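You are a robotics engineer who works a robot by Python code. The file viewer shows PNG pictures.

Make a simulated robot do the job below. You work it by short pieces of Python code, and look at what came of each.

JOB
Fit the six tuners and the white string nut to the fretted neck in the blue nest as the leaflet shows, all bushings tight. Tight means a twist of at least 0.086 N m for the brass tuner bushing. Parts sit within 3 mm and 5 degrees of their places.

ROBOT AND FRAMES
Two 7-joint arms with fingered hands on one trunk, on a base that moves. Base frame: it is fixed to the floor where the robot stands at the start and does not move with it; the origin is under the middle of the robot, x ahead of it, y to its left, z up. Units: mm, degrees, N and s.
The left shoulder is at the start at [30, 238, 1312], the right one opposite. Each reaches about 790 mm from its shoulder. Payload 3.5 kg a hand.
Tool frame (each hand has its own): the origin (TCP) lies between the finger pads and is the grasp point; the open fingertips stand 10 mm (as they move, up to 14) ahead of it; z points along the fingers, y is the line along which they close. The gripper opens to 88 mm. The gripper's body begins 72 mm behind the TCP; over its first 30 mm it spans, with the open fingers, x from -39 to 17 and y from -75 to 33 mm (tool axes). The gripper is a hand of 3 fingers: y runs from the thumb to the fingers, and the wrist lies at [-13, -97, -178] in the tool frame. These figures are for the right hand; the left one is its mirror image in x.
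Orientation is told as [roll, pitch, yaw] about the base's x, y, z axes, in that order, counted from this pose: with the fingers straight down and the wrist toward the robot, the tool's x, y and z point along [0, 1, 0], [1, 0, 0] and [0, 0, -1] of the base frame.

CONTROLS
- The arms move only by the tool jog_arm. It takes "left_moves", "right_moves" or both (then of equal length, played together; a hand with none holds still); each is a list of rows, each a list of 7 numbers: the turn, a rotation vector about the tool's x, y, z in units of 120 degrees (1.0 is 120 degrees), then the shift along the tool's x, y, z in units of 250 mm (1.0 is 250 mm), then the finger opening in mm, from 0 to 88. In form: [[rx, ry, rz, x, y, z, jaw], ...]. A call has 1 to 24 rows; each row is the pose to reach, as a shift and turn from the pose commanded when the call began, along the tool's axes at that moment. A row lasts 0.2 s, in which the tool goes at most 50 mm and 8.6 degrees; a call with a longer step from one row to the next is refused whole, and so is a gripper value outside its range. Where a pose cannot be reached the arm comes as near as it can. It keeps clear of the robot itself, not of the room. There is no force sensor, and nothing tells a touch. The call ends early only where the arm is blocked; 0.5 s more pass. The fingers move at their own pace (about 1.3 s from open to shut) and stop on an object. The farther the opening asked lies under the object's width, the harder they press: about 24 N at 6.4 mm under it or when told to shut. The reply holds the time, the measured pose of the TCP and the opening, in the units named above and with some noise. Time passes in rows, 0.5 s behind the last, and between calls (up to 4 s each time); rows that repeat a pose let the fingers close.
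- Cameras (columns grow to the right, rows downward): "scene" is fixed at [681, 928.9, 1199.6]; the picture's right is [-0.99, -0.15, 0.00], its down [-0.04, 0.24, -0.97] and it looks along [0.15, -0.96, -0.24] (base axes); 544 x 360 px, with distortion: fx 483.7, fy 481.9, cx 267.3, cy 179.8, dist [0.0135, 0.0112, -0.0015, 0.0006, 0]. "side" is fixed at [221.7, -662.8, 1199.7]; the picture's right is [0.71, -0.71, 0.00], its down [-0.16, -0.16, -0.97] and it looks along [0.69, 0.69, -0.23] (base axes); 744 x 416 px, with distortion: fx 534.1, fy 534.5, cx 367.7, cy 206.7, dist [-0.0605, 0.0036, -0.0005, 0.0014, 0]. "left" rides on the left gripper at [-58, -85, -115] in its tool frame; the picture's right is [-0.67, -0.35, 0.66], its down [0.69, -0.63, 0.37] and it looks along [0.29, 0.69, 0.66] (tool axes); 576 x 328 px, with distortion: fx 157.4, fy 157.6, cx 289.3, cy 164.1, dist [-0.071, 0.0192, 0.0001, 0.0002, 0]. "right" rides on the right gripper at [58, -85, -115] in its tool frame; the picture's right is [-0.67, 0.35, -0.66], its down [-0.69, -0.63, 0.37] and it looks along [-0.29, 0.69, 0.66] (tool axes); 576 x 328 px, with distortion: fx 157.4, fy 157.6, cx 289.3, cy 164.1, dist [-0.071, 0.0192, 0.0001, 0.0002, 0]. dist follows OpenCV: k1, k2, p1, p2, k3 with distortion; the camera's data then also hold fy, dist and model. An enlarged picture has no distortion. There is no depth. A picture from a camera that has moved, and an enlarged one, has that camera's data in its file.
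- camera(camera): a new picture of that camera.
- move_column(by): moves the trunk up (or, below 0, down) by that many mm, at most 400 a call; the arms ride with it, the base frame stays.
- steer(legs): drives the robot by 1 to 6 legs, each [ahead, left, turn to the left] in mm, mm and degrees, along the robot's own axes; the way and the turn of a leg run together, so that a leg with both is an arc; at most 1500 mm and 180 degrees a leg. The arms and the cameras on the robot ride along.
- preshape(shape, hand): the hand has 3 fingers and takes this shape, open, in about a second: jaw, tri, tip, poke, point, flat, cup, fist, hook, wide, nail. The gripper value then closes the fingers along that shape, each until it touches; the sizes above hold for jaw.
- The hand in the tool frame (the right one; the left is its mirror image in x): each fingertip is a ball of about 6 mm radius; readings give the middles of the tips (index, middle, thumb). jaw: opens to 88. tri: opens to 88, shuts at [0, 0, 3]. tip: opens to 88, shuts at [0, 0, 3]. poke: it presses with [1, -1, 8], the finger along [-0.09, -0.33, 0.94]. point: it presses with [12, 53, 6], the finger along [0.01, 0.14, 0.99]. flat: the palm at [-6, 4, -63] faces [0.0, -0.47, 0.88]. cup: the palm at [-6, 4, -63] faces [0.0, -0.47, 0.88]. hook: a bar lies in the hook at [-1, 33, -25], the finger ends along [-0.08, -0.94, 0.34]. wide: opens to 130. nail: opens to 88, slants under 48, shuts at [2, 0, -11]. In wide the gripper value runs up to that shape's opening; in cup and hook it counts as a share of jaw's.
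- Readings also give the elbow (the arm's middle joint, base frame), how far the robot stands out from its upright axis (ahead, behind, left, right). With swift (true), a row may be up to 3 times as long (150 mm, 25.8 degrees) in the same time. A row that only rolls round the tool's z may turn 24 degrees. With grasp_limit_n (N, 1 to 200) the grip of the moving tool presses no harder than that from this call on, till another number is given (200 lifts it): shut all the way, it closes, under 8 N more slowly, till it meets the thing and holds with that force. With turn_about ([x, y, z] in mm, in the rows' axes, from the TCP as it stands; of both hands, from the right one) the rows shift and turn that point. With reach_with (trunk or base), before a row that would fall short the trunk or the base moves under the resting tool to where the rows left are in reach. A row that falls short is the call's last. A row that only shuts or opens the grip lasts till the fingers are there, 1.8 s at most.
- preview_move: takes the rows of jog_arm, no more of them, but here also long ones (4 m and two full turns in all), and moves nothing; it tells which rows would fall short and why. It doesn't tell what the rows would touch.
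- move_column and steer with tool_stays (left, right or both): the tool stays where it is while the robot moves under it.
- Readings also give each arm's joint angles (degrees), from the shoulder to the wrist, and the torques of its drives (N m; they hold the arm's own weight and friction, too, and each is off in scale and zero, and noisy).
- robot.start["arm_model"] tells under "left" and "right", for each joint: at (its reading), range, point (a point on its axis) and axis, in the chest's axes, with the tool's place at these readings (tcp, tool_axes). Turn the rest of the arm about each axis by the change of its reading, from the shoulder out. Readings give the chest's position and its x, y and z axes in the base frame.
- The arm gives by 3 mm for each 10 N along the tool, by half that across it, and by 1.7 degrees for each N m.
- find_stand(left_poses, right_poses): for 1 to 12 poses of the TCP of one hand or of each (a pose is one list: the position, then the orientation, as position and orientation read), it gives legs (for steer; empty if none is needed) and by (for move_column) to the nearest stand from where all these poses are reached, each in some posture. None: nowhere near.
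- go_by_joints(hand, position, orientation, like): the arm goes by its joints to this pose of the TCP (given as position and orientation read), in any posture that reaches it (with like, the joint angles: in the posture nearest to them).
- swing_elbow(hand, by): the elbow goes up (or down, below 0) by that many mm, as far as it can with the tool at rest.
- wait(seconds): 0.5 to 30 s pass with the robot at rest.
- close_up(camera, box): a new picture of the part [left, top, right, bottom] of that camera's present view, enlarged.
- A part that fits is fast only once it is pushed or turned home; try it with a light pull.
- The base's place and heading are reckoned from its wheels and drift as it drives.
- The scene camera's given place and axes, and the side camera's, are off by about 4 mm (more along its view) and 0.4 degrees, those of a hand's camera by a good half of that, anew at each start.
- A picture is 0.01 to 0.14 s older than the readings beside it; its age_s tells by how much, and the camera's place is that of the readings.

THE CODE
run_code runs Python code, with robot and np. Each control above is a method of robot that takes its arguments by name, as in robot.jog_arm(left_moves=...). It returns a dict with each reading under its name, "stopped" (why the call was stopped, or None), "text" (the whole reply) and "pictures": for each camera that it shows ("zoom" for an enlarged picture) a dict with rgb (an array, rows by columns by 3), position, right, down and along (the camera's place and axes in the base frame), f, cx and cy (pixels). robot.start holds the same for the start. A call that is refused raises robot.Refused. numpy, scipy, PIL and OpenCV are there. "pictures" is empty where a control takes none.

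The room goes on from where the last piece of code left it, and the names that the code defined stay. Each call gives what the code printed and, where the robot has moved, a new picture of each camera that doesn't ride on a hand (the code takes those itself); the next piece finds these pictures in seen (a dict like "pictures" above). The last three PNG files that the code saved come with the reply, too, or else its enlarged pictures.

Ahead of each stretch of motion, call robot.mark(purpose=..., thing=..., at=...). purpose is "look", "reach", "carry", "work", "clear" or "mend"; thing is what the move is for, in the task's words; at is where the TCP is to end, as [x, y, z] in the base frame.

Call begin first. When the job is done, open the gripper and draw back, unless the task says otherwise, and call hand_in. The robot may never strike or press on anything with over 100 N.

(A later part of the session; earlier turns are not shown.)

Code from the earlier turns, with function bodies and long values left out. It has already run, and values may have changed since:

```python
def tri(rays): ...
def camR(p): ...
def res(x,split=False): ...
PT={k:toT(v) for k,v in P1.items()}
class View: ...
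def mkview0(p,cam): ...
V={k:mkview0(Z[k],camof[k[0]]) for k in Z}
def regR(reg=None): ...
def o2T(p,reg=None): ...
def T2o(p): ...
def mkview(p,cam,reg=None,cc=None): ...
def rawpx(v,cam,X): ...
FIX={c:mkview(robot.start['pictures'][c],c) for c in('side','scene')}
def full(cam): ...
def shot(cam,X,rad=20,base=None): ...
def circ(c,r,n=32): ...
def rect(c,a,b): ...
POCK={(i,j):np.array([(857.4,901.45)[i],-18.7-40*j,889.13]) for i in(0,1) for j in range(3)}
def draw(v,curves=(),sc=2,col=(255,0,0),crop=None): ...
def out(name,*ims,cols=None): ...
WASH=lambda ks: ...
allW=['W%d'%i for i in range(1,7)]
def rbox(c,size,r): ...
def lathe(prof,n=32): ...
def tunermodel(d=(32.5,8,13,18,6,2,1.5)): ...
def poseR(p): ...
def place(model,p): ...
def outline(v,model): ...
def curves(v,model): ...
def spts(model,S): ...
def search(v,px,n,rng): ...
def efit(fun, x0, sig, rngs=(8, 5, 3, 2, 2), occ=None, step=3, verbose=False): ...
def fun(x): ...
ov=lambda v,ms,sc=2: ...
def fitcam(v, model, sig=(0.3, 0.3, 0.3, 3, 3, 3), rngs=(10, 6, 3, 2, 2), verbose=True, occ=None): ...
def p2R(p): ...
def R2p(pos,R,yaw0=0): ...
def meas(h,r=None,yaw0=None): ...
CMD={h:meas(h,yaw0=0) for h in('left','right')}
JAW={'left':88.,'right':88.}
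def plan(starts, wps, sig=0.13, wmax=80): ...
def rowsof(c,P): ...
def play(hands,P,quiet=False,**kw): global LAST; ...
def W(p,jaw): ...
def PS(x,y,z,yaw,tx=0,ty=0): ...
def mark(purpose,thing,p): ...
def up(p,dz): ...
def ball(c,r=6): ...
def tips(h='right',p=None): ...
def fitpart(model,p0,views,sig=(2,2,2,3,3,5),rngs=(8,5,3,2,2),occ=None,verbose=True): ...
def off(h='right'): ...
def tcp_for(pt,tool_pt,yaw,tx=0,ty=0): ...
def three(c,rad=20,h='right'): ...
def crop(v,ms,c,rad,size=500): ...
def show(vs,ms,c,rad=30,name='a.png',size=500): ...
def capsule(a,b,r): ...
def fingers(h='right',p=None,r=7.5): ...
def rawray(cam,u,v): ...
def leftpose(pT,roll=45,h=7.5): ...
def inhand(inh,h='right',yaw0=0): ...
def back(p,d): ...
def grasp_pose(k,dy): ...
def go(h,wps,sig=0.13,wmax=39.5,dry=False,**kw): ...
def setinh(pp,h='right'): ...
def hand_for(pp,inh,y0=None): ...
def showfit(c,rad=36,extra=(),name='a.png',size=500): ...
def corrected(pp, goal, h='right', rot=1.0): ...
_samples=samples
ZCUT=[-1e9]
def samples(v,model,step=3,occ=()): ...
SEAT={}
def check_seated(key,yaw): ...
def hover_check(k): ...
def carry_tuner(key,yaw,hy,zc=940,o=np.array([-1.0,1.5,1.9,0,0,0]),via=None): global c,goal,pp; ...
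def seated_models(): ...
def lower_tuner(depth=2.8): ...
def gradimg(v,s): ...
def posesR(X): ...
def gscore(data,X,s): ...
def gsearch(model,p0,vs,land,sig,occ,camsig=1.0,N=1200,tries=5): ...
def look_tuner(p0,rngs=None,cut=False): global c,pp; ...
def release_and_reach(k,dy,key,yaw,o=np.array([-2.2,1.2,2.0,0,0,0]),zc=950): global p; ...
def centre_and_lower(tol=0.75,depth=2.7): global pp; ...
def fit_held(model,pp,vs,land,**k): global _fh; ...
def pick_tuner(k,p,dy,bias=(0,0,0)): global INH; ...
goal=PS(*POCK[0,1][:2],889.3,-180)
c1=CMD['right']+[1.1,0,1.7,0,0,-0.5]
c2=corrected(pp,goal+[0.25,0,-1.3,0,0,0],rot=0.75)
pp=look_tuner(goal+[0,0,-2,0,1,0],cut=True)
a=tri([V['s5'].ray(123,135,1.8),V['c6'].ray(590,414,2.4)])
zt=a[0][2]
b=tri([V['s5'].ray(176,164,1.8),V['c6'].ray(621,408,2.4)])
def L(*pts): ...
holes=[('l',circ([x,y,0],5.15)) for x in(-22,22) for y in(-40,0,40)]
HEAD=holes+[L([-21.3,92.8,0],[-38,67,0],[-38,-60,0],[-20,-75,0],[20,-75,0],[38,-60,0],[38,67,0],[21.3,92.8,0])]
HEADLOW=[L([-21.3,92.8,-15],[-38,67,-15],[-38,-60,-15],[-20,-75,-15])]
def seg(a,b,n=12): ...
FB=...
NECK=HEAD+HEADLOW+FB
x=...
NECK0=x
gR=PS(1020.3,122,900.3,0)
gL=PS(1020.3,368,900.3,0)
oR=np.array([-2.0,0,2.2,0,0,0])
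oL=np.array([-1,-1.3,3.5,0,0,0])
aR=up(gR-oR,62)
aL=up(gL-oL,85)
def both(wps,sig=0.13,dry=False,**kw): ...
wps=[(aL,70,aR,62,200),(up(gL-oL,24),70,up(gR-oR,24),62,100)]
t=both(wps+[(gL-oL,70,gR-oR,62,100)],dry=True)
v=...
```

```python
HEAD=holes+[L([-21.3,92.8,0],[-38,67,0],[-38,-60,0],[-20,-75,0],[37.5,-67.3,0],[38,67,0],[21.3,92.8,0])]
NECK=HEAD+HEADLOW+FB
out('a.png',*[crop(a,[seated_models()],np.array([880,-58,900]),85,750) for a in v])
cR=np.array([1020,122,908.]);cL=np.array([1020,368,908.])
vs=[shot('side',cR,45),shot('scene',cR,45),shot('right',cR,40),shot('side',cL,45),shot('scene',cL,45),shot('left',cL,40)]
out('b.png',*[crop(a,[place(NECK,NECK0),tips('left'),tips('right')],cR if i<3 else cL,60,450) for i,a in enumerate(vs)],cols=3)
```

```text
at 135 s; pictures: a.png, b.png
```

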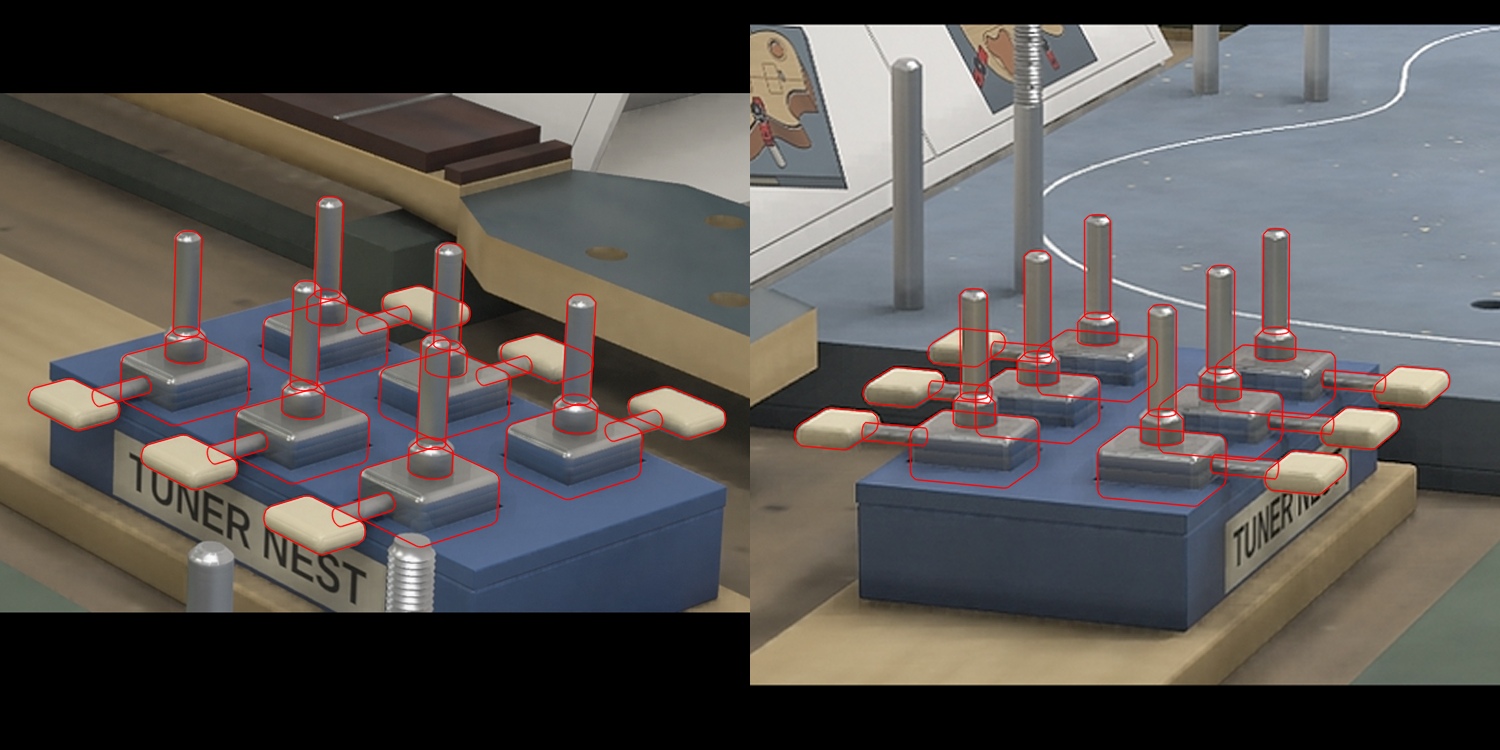

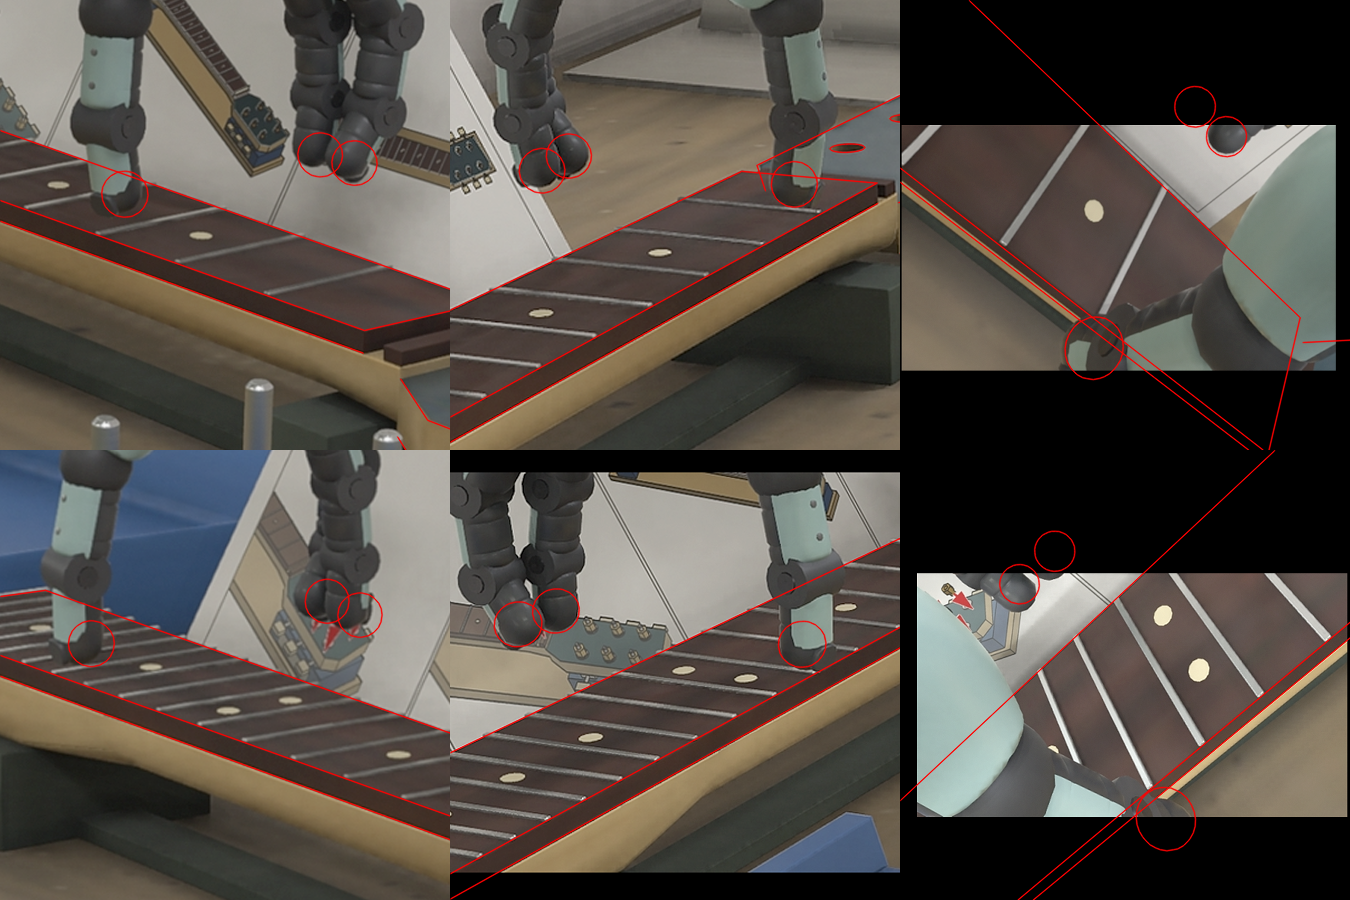

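```python
cl=CMD['left']+[0.8,0,-23.3,0,0,0]; cr=CMD['right']+[-0.3,0,-23.8,0,0,0]
P=plan([W(CMD['left'],70),W(CMD['right'],62)],[([W(cl,63),W(cr,56)],50)],0.13,39)
r=play(['left','right'],np.vstack([P,np.r_[W(cl,0),W(cr,0)]]),grasp_limit_n=18); print(r['left_fingertips'],r['right_fingertips'])
cR[2]=cL[2]=900
vs=[shot('side',cR,45),shot('scene',cR,45),shot('side',cL,45),shot('scene',cL,45)]
def neckviews(p):
    R=poseR(p); h=p[:3]; e=h+R@np.array([0,540,0])
    return [shot('side',h+[0,10,-8],62),shot('scene',h+[0,10,-8],62),shot('side',e,45),shot('scene',e,45)]
def fit_neck(p0,nv,sig=(2,2,2,0.4,2,0.4),rngs=(10,7,5,3,2,2)):
    x=efit(lambda x:[(v,place(NECK,x)) for v in nv],p0,sig,rngs,verbose=True); return x
nv=neckviews(NECK0); pn=fit_neck(NECK0,nv); print(pn-NECK0)
out('b.png',*[crop(a,[place(NECK,pn),tips('left'),tips('right')],cR if i<2 else cL,50,400) for i,a in enumerate(vs)])
```

```text
t 138.5 left cmd [1022.1  369.3  897.5    0.     0.     0. ] meas-cmd [-2.17 -0.91  3.1   0.   -0.1   0.  ] open 44.9 elbow [ 714.  554. 1178.] q [ 61.  25. -73.  59.  51. -58.  79.]
t 138.5 right cmd [1022.   122.   898.3    0.     0.     0. ] meas-cmd [-1.4  -0.21  4.4  -0.1   0.   -0.2 ] open 36.7 elbow [ 669.  -27. 1113.] q [ 44.  19. -36.  62.  36. -68.  57.]
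[[-4.6, 28.4, 2.8], [8.8, 29.8, 3.2], [-0.2, -29.5, 3.1]] [[4.9, 25.0, 4.7], [-9.2, 24.7, 2.8], [-0.4, -26.8, 2.2]]
n 2277 inl 0.86 sd [0.12 0.1  0.05 0.01 0.04 0.02]
[-0.47  0.04  0.07  0.09 -0.09  0.27]
at 138 s; pictures: scene, side, b.png
```

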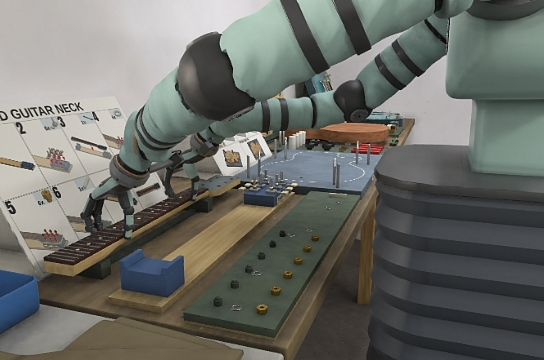

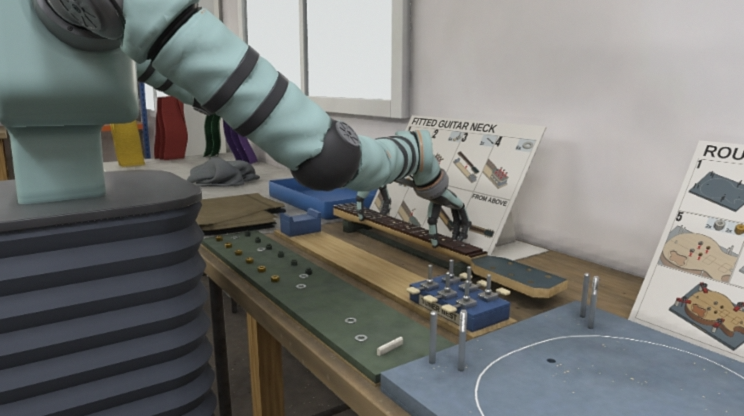

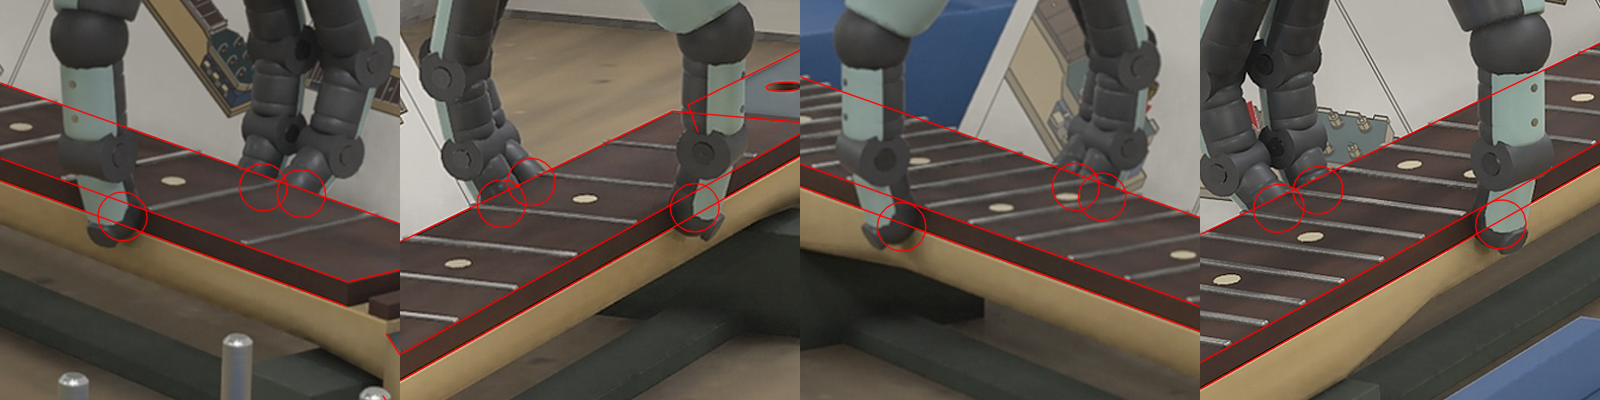

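```python
NG=PS(879.45,-58.7,911.8,0)
def neck_cmds(p,g,rot=1.0):
    dR=poseR(g)@poseR(p).T; res=[]
    for h in('left','right'):
        c=CMD[h]; res.append(R2p(g[:3]+dR@(c[:3]-p[:3]),dR@p2R(c),c[5]))
    return res
mark('carry','fretted neck',[881,122,918])
r=both([(up(CMD['left'],20),0,up(CMD['right'],20),0,40)]); print(r['left_fingertips'],r['right_fingertips'])
p0=up(pn,19); nv=neckviews(p0); pn2=fit_neck(p0,nv,sig=(2,2,3,0.6,3,0.4),rngs=(14,10,7,5,3,2,2)); print(pn2)
out('b.png',*[ov(a,[place(NECK,pn2)],1) for a in nv],cols=2)
```

```text
t 139.8 left cmd [1022.1  369.3  917.5    0.     0.     0. ] meas-cmd [-0.77  0.28  2.2   0.    0.   -0.1 ] open 44.2 elbow [ 715.  564. 1190.] q [ 62.  27. -72.  63.  52. -61.  80.]
t 139.8 right cmd [1022.   122.   918.3    0.     0.     0. ] meas-cmd [-1.12  0.45  3.5   0.    0.   -0.2 ] open 36.4 elbow [ 673.  -32. 1119.] q [ 44.  20. -36.  66.  39. -72.  59.]
[[-4.6, 28.4, 2.8], [8.8, 29.8, 3.2], [-0.3, -29.2, 3.7]] [[4.9, 25.0, 4.7], [-9.2, 24.7, 2.8], [-0.4, -26.8, 2.2]]
n 2270 inl 0.84 sd [0.13 0.11 0.05 0.01 0.04 0.02]
[1018.83  -58.58  912.59    0.19    0.31    0.11]
at 140 s; pictures: scene, side, b.png
```

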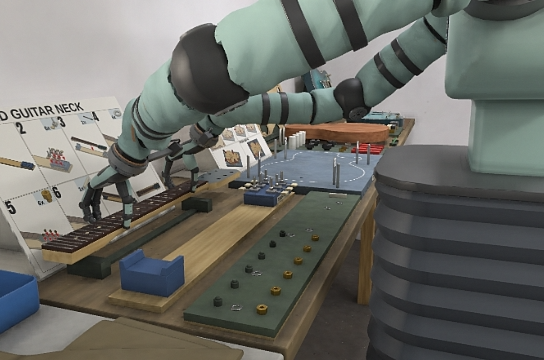

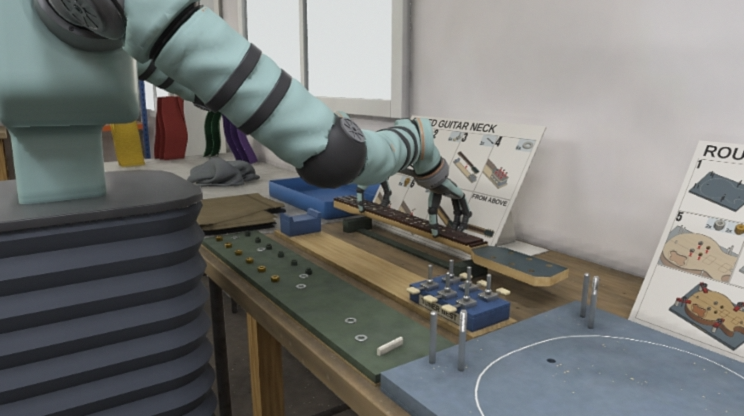

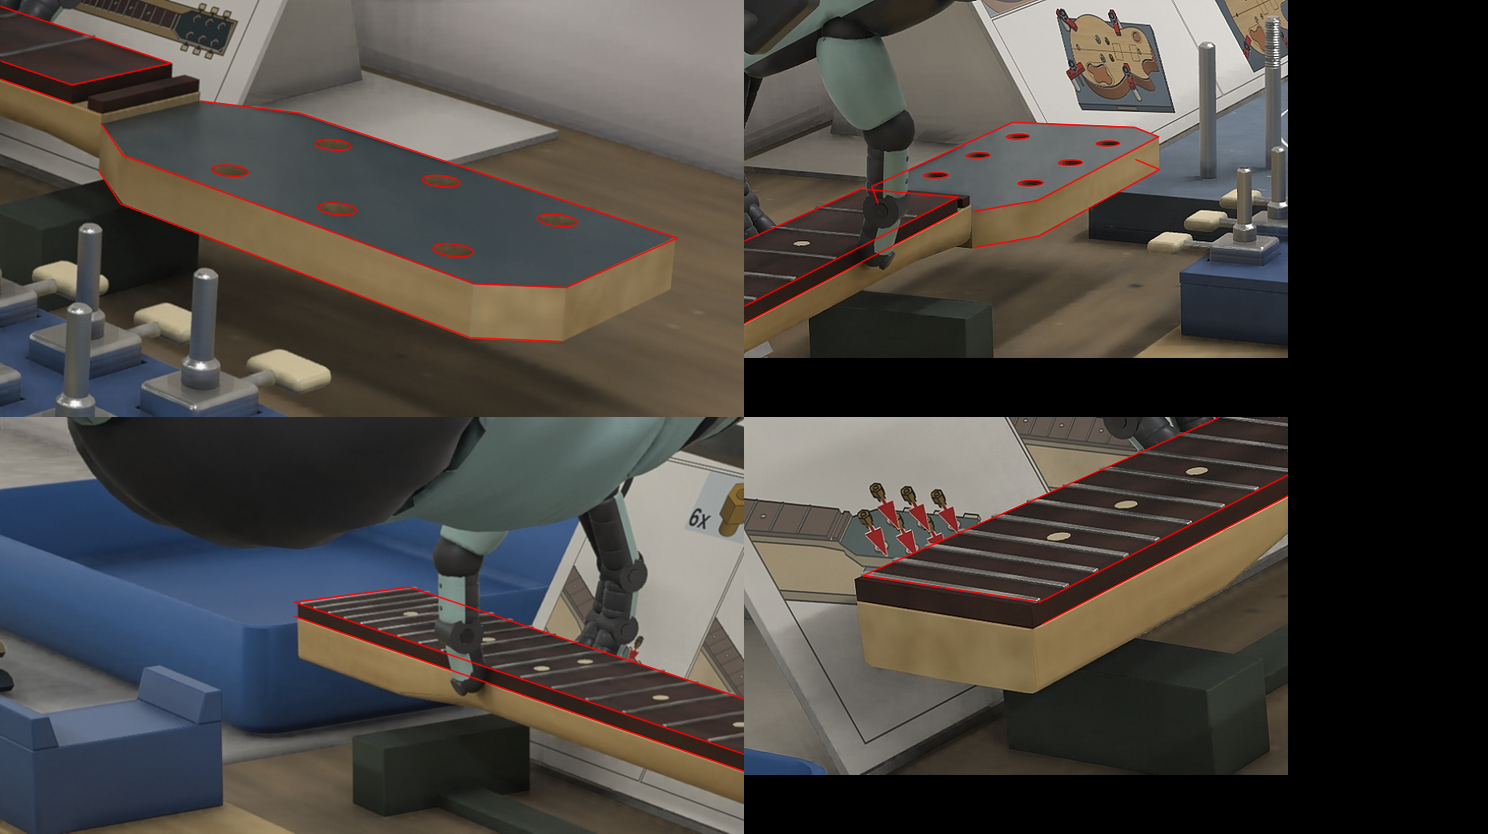

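```python
FB=[seg([-21.5,105.8,9],[-28,562,9]),seg([21.5,105.8,9],[28,562,9]),L([-28,562,9],[28,562,9]),L([-21.5,105.8,9],[21.5,105.8,9]),seg([-21.5,105.8,3.1],[-28,562,3.1])]
NECK=HEAD+HEADLOW+FB
pn=pn2
def nw(g,sp,t=0.05): a,b=neck_cmds(pn,g); return (a,0,b,0,sp,t)
g1=PS(1000,-58.7,958,0); g2=up(NG,48); g3=up(NG,34)
r=both([nw(g1,70),nw(g2,90),nw(g3,30)],sig=0.2); print(r['left_fingertips'],r['right_fingertips'])
nv=neckviews(g3); pn=fit_neck(g3,nv,sig=(2,2,3,0.6,3,0.4),rngs=(14,10,7,5,3,2,2)); print(pn-NG)
out('b.png',*[ov(a,[place(NECK,pn)],1) for a in nv],cols=2)
```

```text
t 143.3 left cmd [883.52 369.19 949.29  -0.19  -0.31  -0.11] meas-cmd [-1.11 -0.84  3.81 -0.21  0.11  0.11] open 44.2 elbow [ 680.  648. 1185.] q [ 54.  42. -73. 106.  50. -88. 108.]
t 143.3 right cmd [882.94 121.89 950.92  -0.19  -0.31  -0.11] meas-cmd [-1.31 -0.02  4.28  0.19  0.11 -0.09] open 36.4 elbow [ 580.  -87. 1064.] q [  24.   27.  -34.  108.   41. -100.   76.]
[[-4.6, 28.4, 2.8], [8.8, 29.8, 3.2], [-0.3, -29.2, 3.7]] [[5.3, 25.3, 2.5], [-9.2, 24.7, 2.8], [-0.4, -26.8, 2.2]]
n 2287 inl 0.70 sd [0.11 0.13 0.05 0.01 0.04 0.02]
[ 0.47 -0.61 32.11  0.39 -0.01  0.36]
at 143 s; pictures: scene, side, b.png
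```

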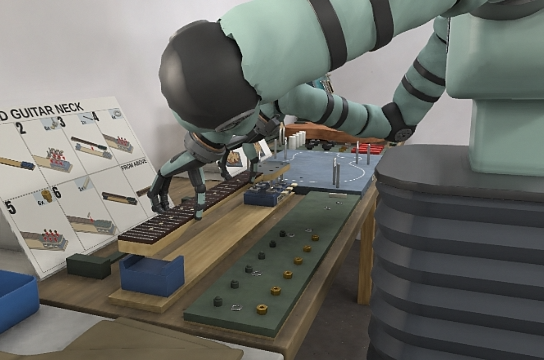

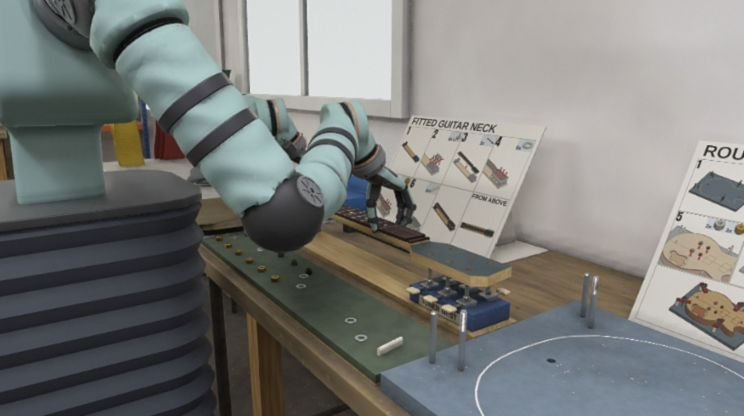

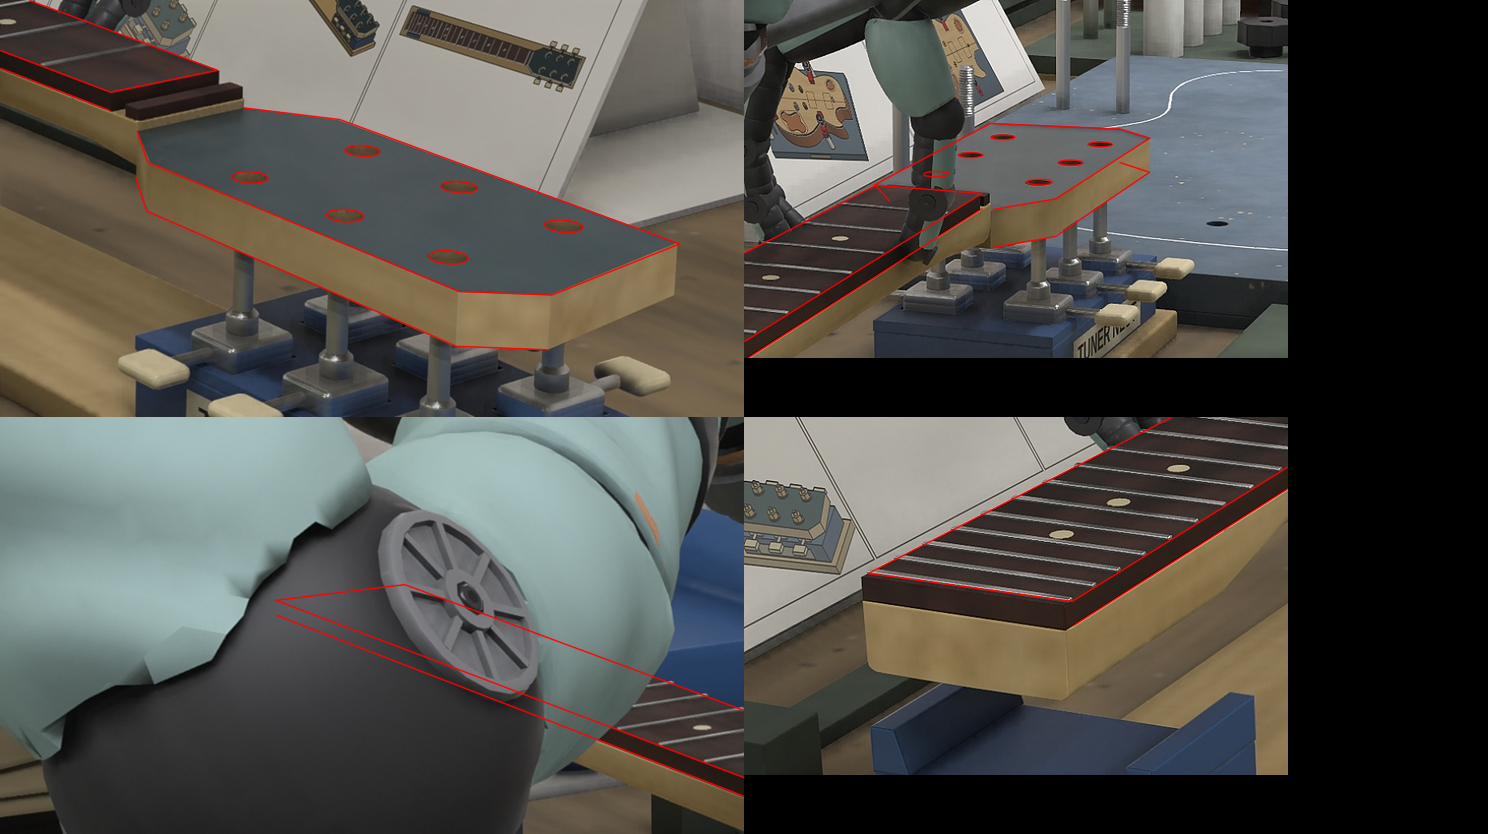

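```python
r=both([nw(up(NG,32.5),10,0.4),nw(up(NG,16),20)],sig=0.15)
nv=neckviews(up(NG,16)); nv.pop(2); pn=fit_neck(up(NG,16),nv,sig=(2,2,3,0.6,3,0.4),rngs=(14,10,7,5,3,2,2)); print(pn-NG)
out('b.png',*[ov(a,[place(NECK,pn),seated_models()],1) for a in nv],cols=2)
```

```text
t 145.2 left cmd [885.73 369.79 930.3   -0.58  -0.3   -0.47] meas-cmd [-2.03  0.33  3.9   0.08  0.01 -0.03] open 44.2 elbow [ 676.  645. 1179.] q [ 53.  41. -75. 104.  48. -84. 107.]
t 145.2 right cmd [883.6  122.52 933.59  -0.58  -0.3   -0.47] meas-cmd [-1.54 -0.77  4.11  0.08  0.2   0.17] open 36.4 elbow [ 577.  -85. 1061.] q [ 24.  26. -35. 106.  38. -96.  75.]
n 1805 inl 0.80 sd [0.11 0.13 0.05 0.01 0.04 0.02]
[-0.16  0.27 17.55 -0.18 -0.06 -0.09]
at 145 s; pictures: scene, side, b.png
```

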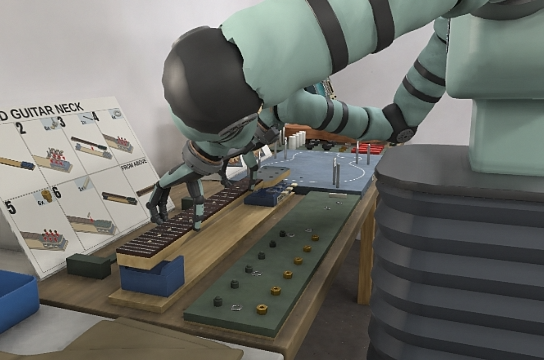

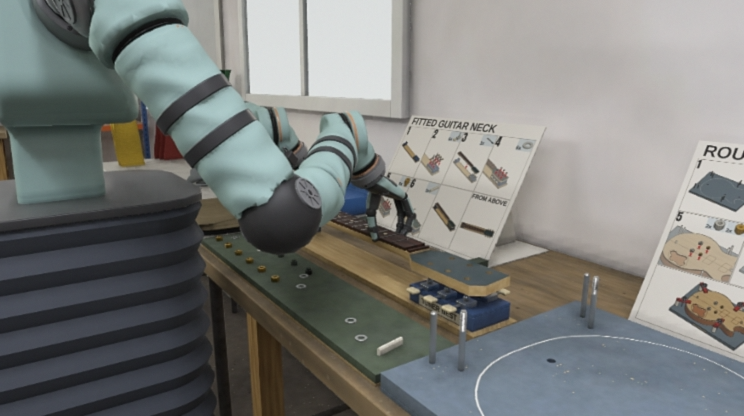

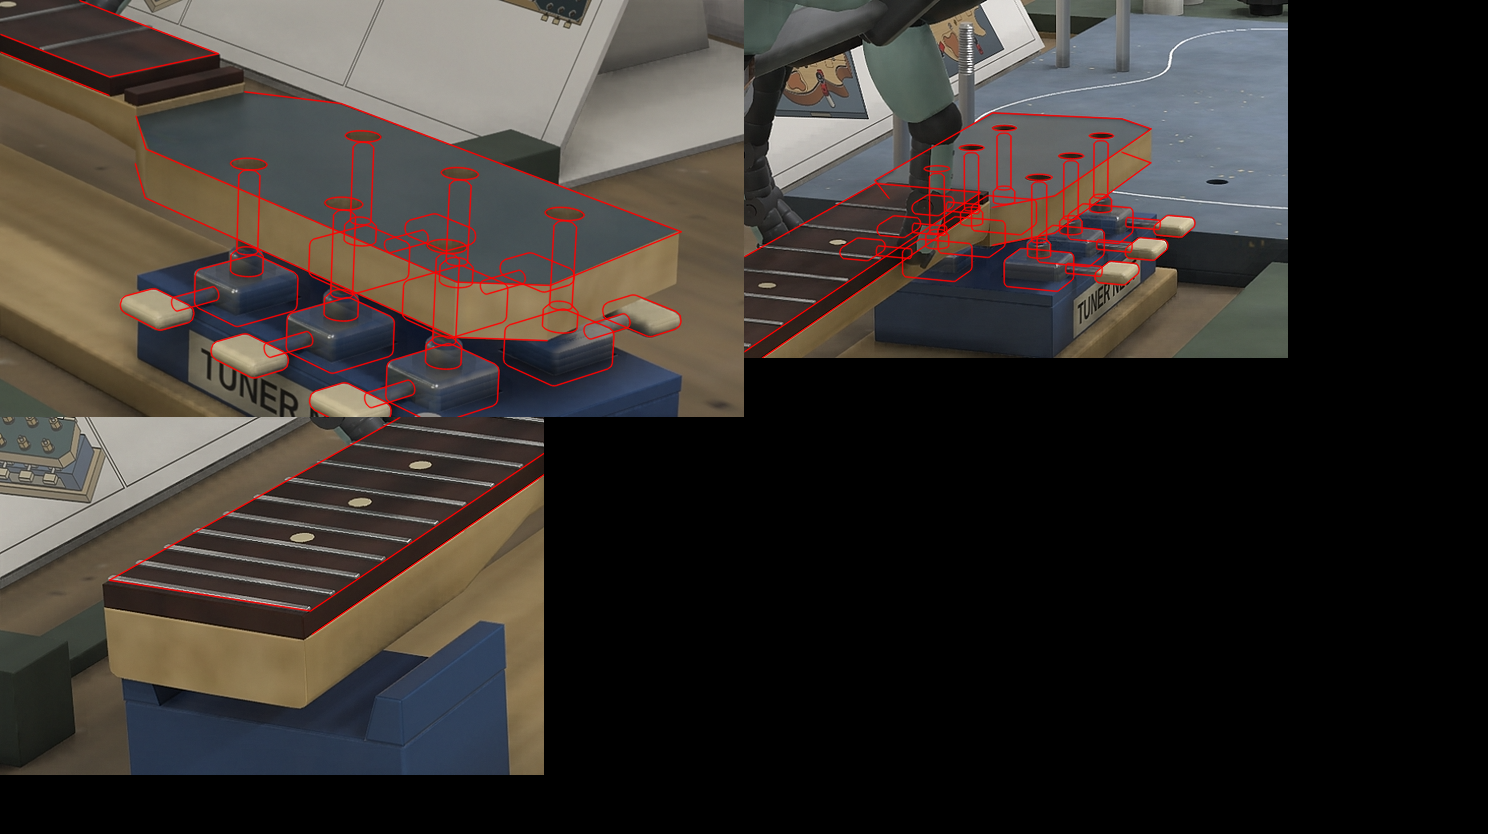

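```python
r=both([nw(up(NG,7),20),nw(up(NG,-1.0),10)],sig=0.15)
nv=neckviews(NG); nv.pop(2); pn=fit_neck(up(NG,0.5),nv,sig=(2,2,3,0.6,3,0.4),rngs=(14,10,7,5,3,2,2)); print(pn-NG)
out('b.png',*[ov(a,[place(NECK,pn)],1) for a in nv],cols=2)
```

```text
t 147.2 left cmd [885.19 369.52 913.12  -0.4   -0.25  -0.37] meas-cmd [-1.93 -0.3   5.48 -0.11 -0.05 -0.13] open 44.2 elbow [ 675.  642. 1167.] q [ 52.  40. -75. 101.  45. -82. 107.]
t 147.2 right cmd [883.47 122.24 915.62  -0.4   -0.25  -0.37] meas-cmd [-0.41 -1.93  4.78 -0.11 -0.05  0.17] open 36.4 elbow [ 577.  -84. 1062.] q [ 24.  27. -37. 103.  36. -92.  75.]
n 1793 inl 0.76 sd [0.11 0.13 0.06 0.01 0.05 0.02]
[ 0.41  0.06 -0.01  0.22  0.26  0.09]
at 147 s; pictures: scene, side, b.png
```

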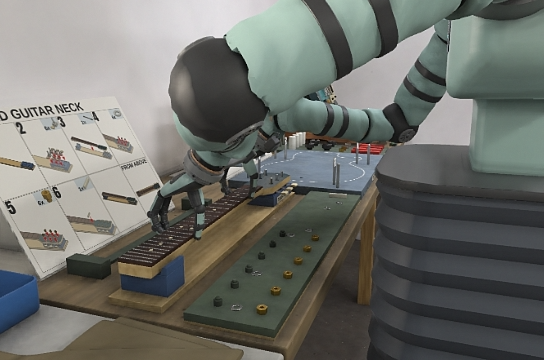

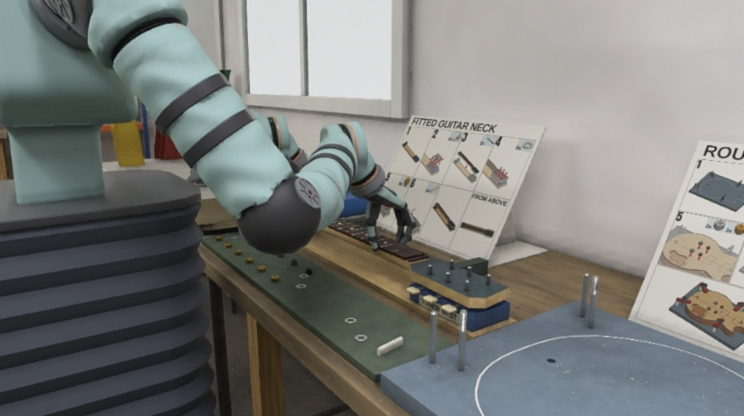

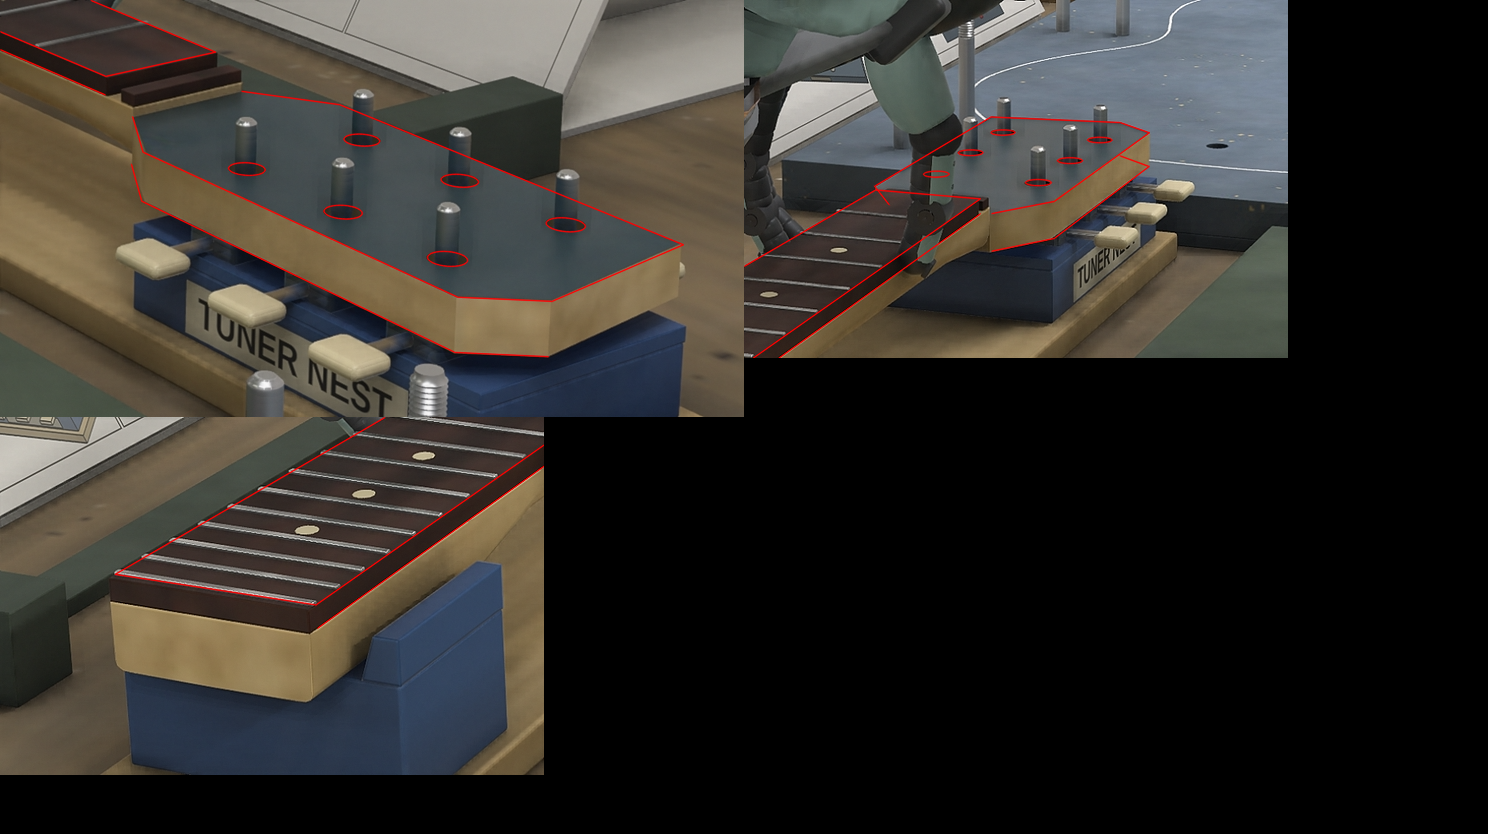

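```python
cl=up(CMD['left'],-2.2); cr=up(CMD['right'],-0.8)
P=plan([W(CMD['left'],0),W(CMD['right'],0)],[([W(cl,0),W(cr,0)],10)],0.1,39)
mark('clear','fretted neck',[800,60,980])
r=play(['left','right'],np.vstack([P,np.r_[W(cl,66),W(cr,60)]]),quiet=True)
print({k:PT[k] for k in allW})
r=both([(up(cl,45),66,up(cr,40),60,100),(PS(920,520,1250,0),70,PS(760,20,965,0),80,200)])
LAST=robot.preshape(shape='nail',hand='right'); JAW['right']=88.; print(LAST['right_fingertips'],off())
nv=neckviews(NG); pn=fit_neck(NG,nv,sig=(2,2,3,0.6,3,0.4),rngs=(7,5,3,2,2)); print(pn-NG)
out('b.png',*[ov(a,[place(NECK,pn)] if i>1 else [],1) for i,a in enumerate(nv)],cols=2)
```

```text
{'W1': array([731.89, 487.2 , 868.14]), 'W2': array([744.55, 374.96, 868.13]), 'W3': array([745.33, 188.79, 868.1 ]), 'W4': array([718.81, 147.87, 868.11]), 'W5': array([717.37,  -9.97, 868.12]), 'W6': array([700.41, -62.92, 868.08])}
t 152.1 left cmd [ 920.  520. 1250.    0.    0.    0.] meas-cmd [-2.62 -0.81  2.5  -0.1  -0.2  -0.1 ] open 71.2 elbow [ 630.  740. 1366.] q [ 77.  75. -54. 110. 101. -95.  82.]
t 152.1 right cmd [760.  20. 965.   0.   0.   0.] meas-cmd [-2.87 -0.77  2.5  -0.   -0.2  -0.2 ] open 79.7 elbow [ 452. -190. 1092.] q [ -0.  47. -24. 135.  45. -95.  75.]
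[[0.6, 48.3, 2.2], [-8.1, -1.3, -34.1], [-0.1, -49.7, 0.9]] [-2.99 -0.69  2.7  -0.   -0.2  -0.2 ]
n 2287 inl 0.80 sd [0.09 0.1  0.05 0.01 0.05 0.02]
[ 0.5   0.06 -0.04  0.08  0.15 -0.1 ]
at 154 s; pictures: scene, side, b.png
```

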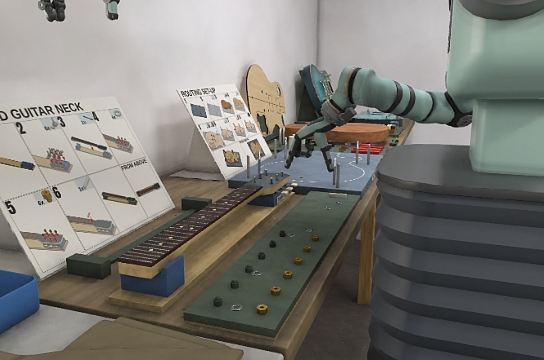

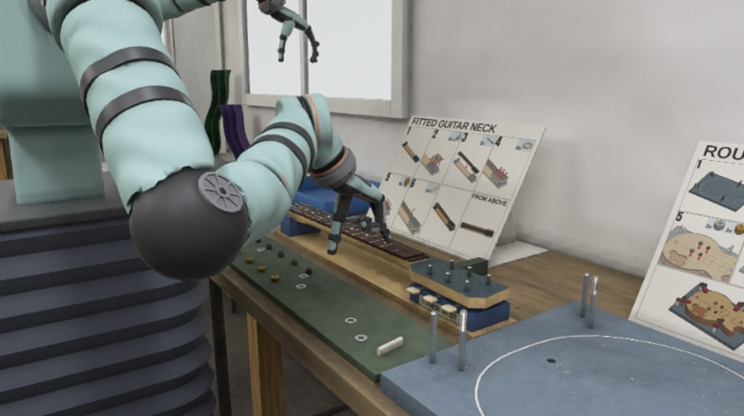

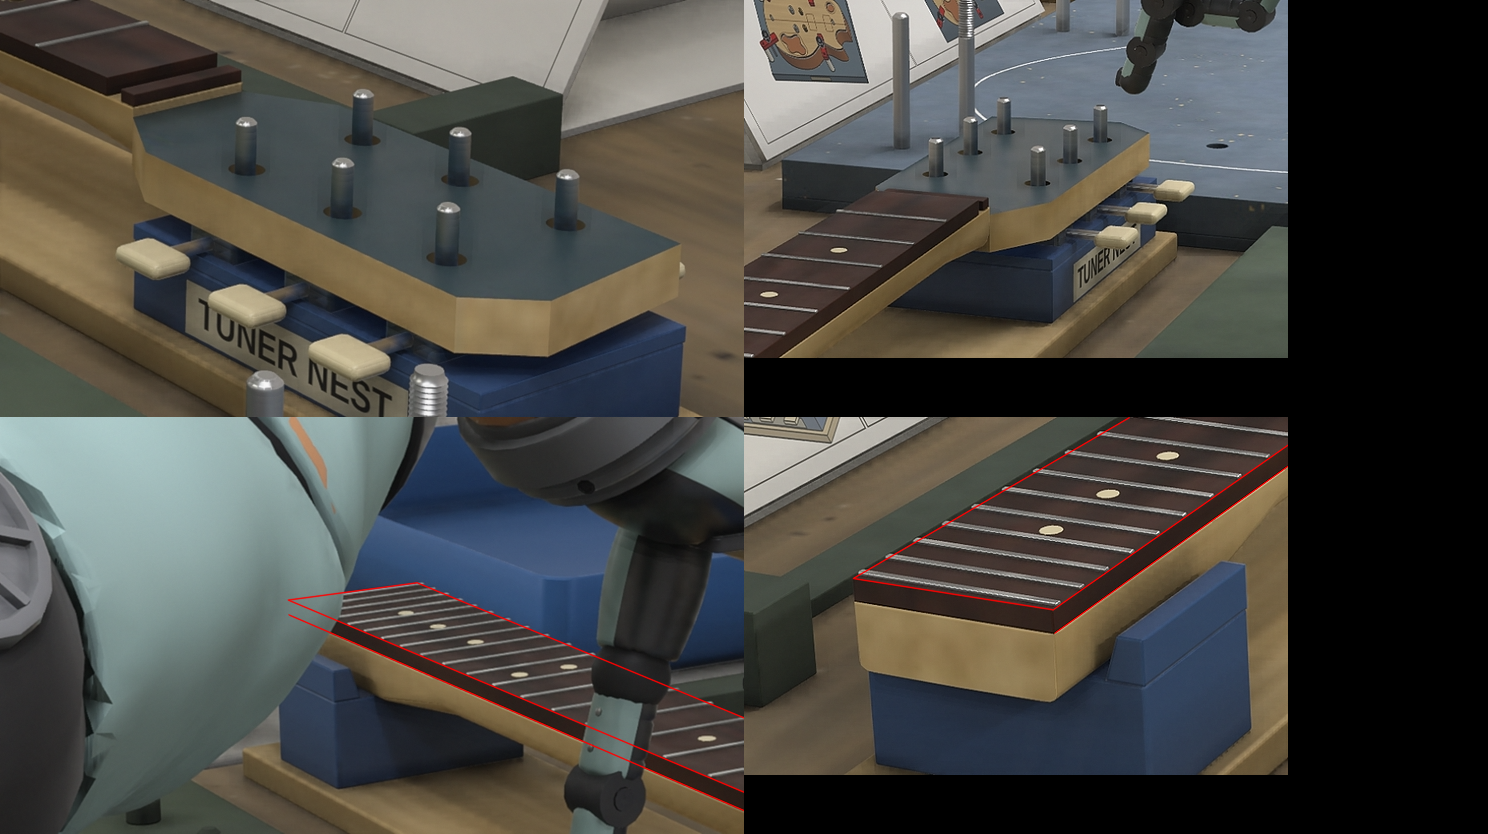

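```python
POSTM=[('h',lathe([(3,-12),(3,-0.9),(2.2,0)]))]
POST={}
for k in POCK:
    p0=PS(*POCK[k][:2],926.7,0); ZCUT[0]=915.5
    v=[shot('side',p0[:3],15),shot('scene',p0[:3],15)]
    POST[k]=fitpart(POSTM,p0,v,sig=(1,1,0.5,0,0,0),rngs=(5,3,2,2),verbose=False); print(k,POST[k][:3],round(efit.inl,2))
ZCUT[0]=-1e9
WM=[('h',lathe([(8.55,0),(8.55,1.5)],48)),('l',circ([0,0,1.5],4.7))]
def samples(v,model,step=3,occ=()):
    # lines that belong to a part are not hidden by that part's own hull
    hs=[m for m in model if m[0]=='h']; S=[]
    idx_h=[i for i,m in enumerate(model) if m[0]=='h']; idx_l=[i for i,m in enumerate(model) if m[0]!='h']
    for idx,own in((idx_h,0),(idx_l,1)):
        if not idx: continue
        s=_samples(v,[model[i] for i in idx],step,occ)
        if len(s):
            s[:,0]=np.array(idx)[s[:,0].astype(int)]
            if not own: s=s[spts(model,s)[:,2]>ZCUT[0]]
            S.append(s)
    return np.vstack(S) if S else np.zeros((0,6))
WP={}
for k in('W5','W6'):
    p0=PS(*PT[k][:2],866.6,0); v=[shot('side',p0[:3],15),shot('scene',p0[:3],15)]
    WP[k]=fitpart(WM,p0,v,sig=(1,1,0.3,0,0,0),rngs=(5,3,2,2),verbose=False); print(k,WP[k][:3],round(efit.inl,2))
o=np.array([-2.5,0,2.4,0,0,0]); g=PS(WP['W5'][0],WP['W5'][1]-1,866.6+22,0)
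mark('reach','washer',up(g,-20))
r=go('right',[(up(g-o,25),27,100,1.0),(g-o,27,60)]); print(r['right_fingertips'])
c=WP['W5'][:3]+[0,0,18]; vs=three(c,34); show(vs,[tips(),place(WM,WP['W5'])],c,45)
```

```text
(0, 0) [857.66 -18.24 926.73] 0.81
(0, 1) [857.56 -58.36 926.7 ] 0.87
(0, 2) [857.71 -98.5  926.59] 0.88
(1, 0) [901.76 -18.67 926.71] 0.82
(1, 1) [901.69 -58.27 926.66] 0.92
(1, 2) [901.53 -98.81 926.67] 0.78
W5 [717.39 -10.   866.71] 0.92
W6 [700.28 -63.06 866.73] 0.92
t 161.3 right cmd [719.89 -11.   886.2    0.     0.     0.  ] meas-cmd [-1.83  0.12  2.9   0.1  -0.2  -0.2 ] open 27.3 elbow [ 390. -193. 1098.] q [-13.  49. -26. 128.  27. -72.  67.]
[[1.9, 16.9, -11.0], [-7.3, -3.0, -39.8], [0.9, -20.5, -12.6]]
at 161 s; pictures: scene, side, a.png
```

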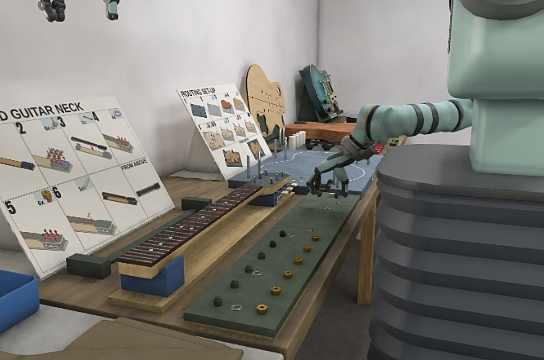

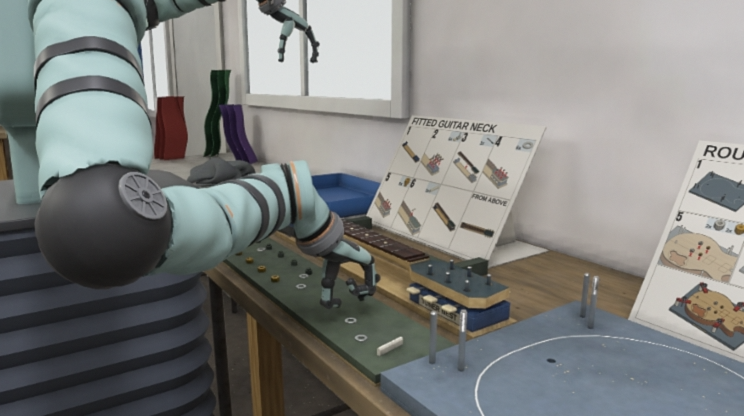

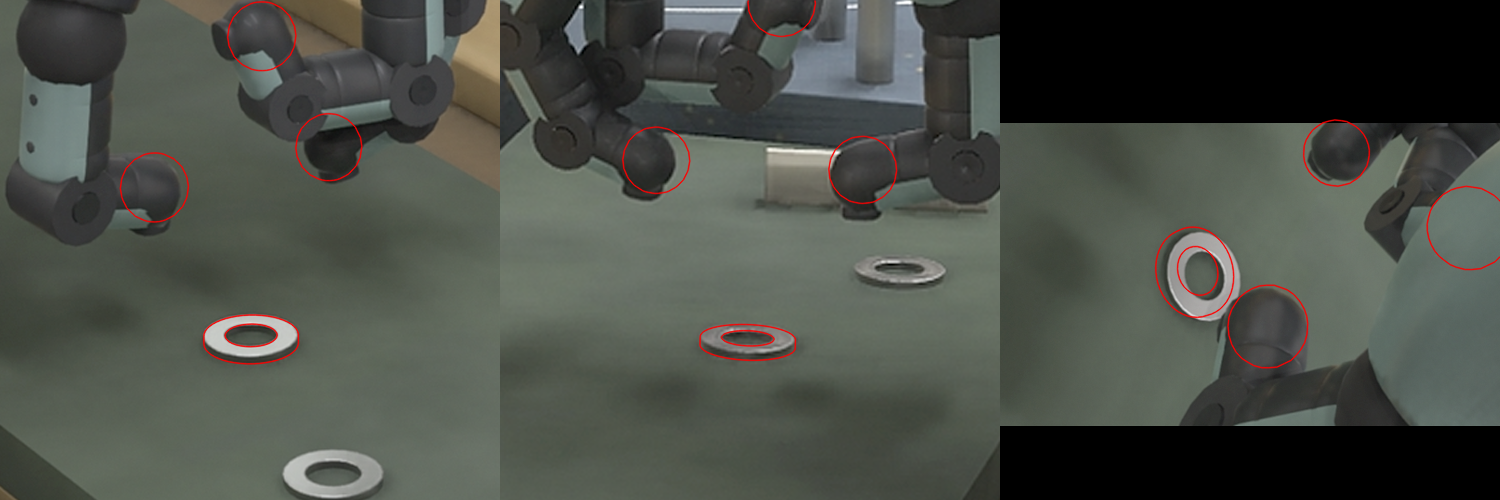

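```python
def fit_ball(c0,vs,link,r=5.55,sig=1.3):
    # link: direction from the ball to its finger, whose side is left out
    M=[ball([0,0,0],r)]; oc=[capsule(c0+link*7,c0+link*20,5.6)]
    p0=np.r_[c0,0,0,0]; x,_=gsearch(M,p0,vs,[],np.array([sig]*3+[0]*3),oc,N=600,tries=2)
    x=fitpart(M,x[:6],vs,sig=(1,1,1,0,0,0),rngs=(3,2,2),occ=lambda v:oc,verbose=False); return x[:3],efit.inl
def nail_tips(vs):
    m=meas('right'); R=p2R(m); T=LAST['right_fingertips']; res=[]
    for i,l in((0,[0,0.9,-0.4]),(2,[0,-1,0])):
        c0=m[:3]+R@np.array(T[i]); b,inl=fit_ball(c0,[v for v in vs if v.cam in FIX],R@np.array(l)); print('tip',i,b,b-c0,round(inl,2)); res.append(b)
    return res
bi,bt=nail_tips(vs); print((bi+bt)/2-WP['W5'][:3])
show(vs,[[ball(bi,5.55),ball(bt,5.55)]],(bi+bt)/2,32)
```

```text
tip 0 [736.87  -8.5  898.57] [ 1.95  0.56 -1.59] 0.48
tip 2 [697.3   -8.45 900.34] [-0.21  1.48 -1.29] 0.61
[-0.3   1.52 32.75]
at 161 s; pictures: a.png
```

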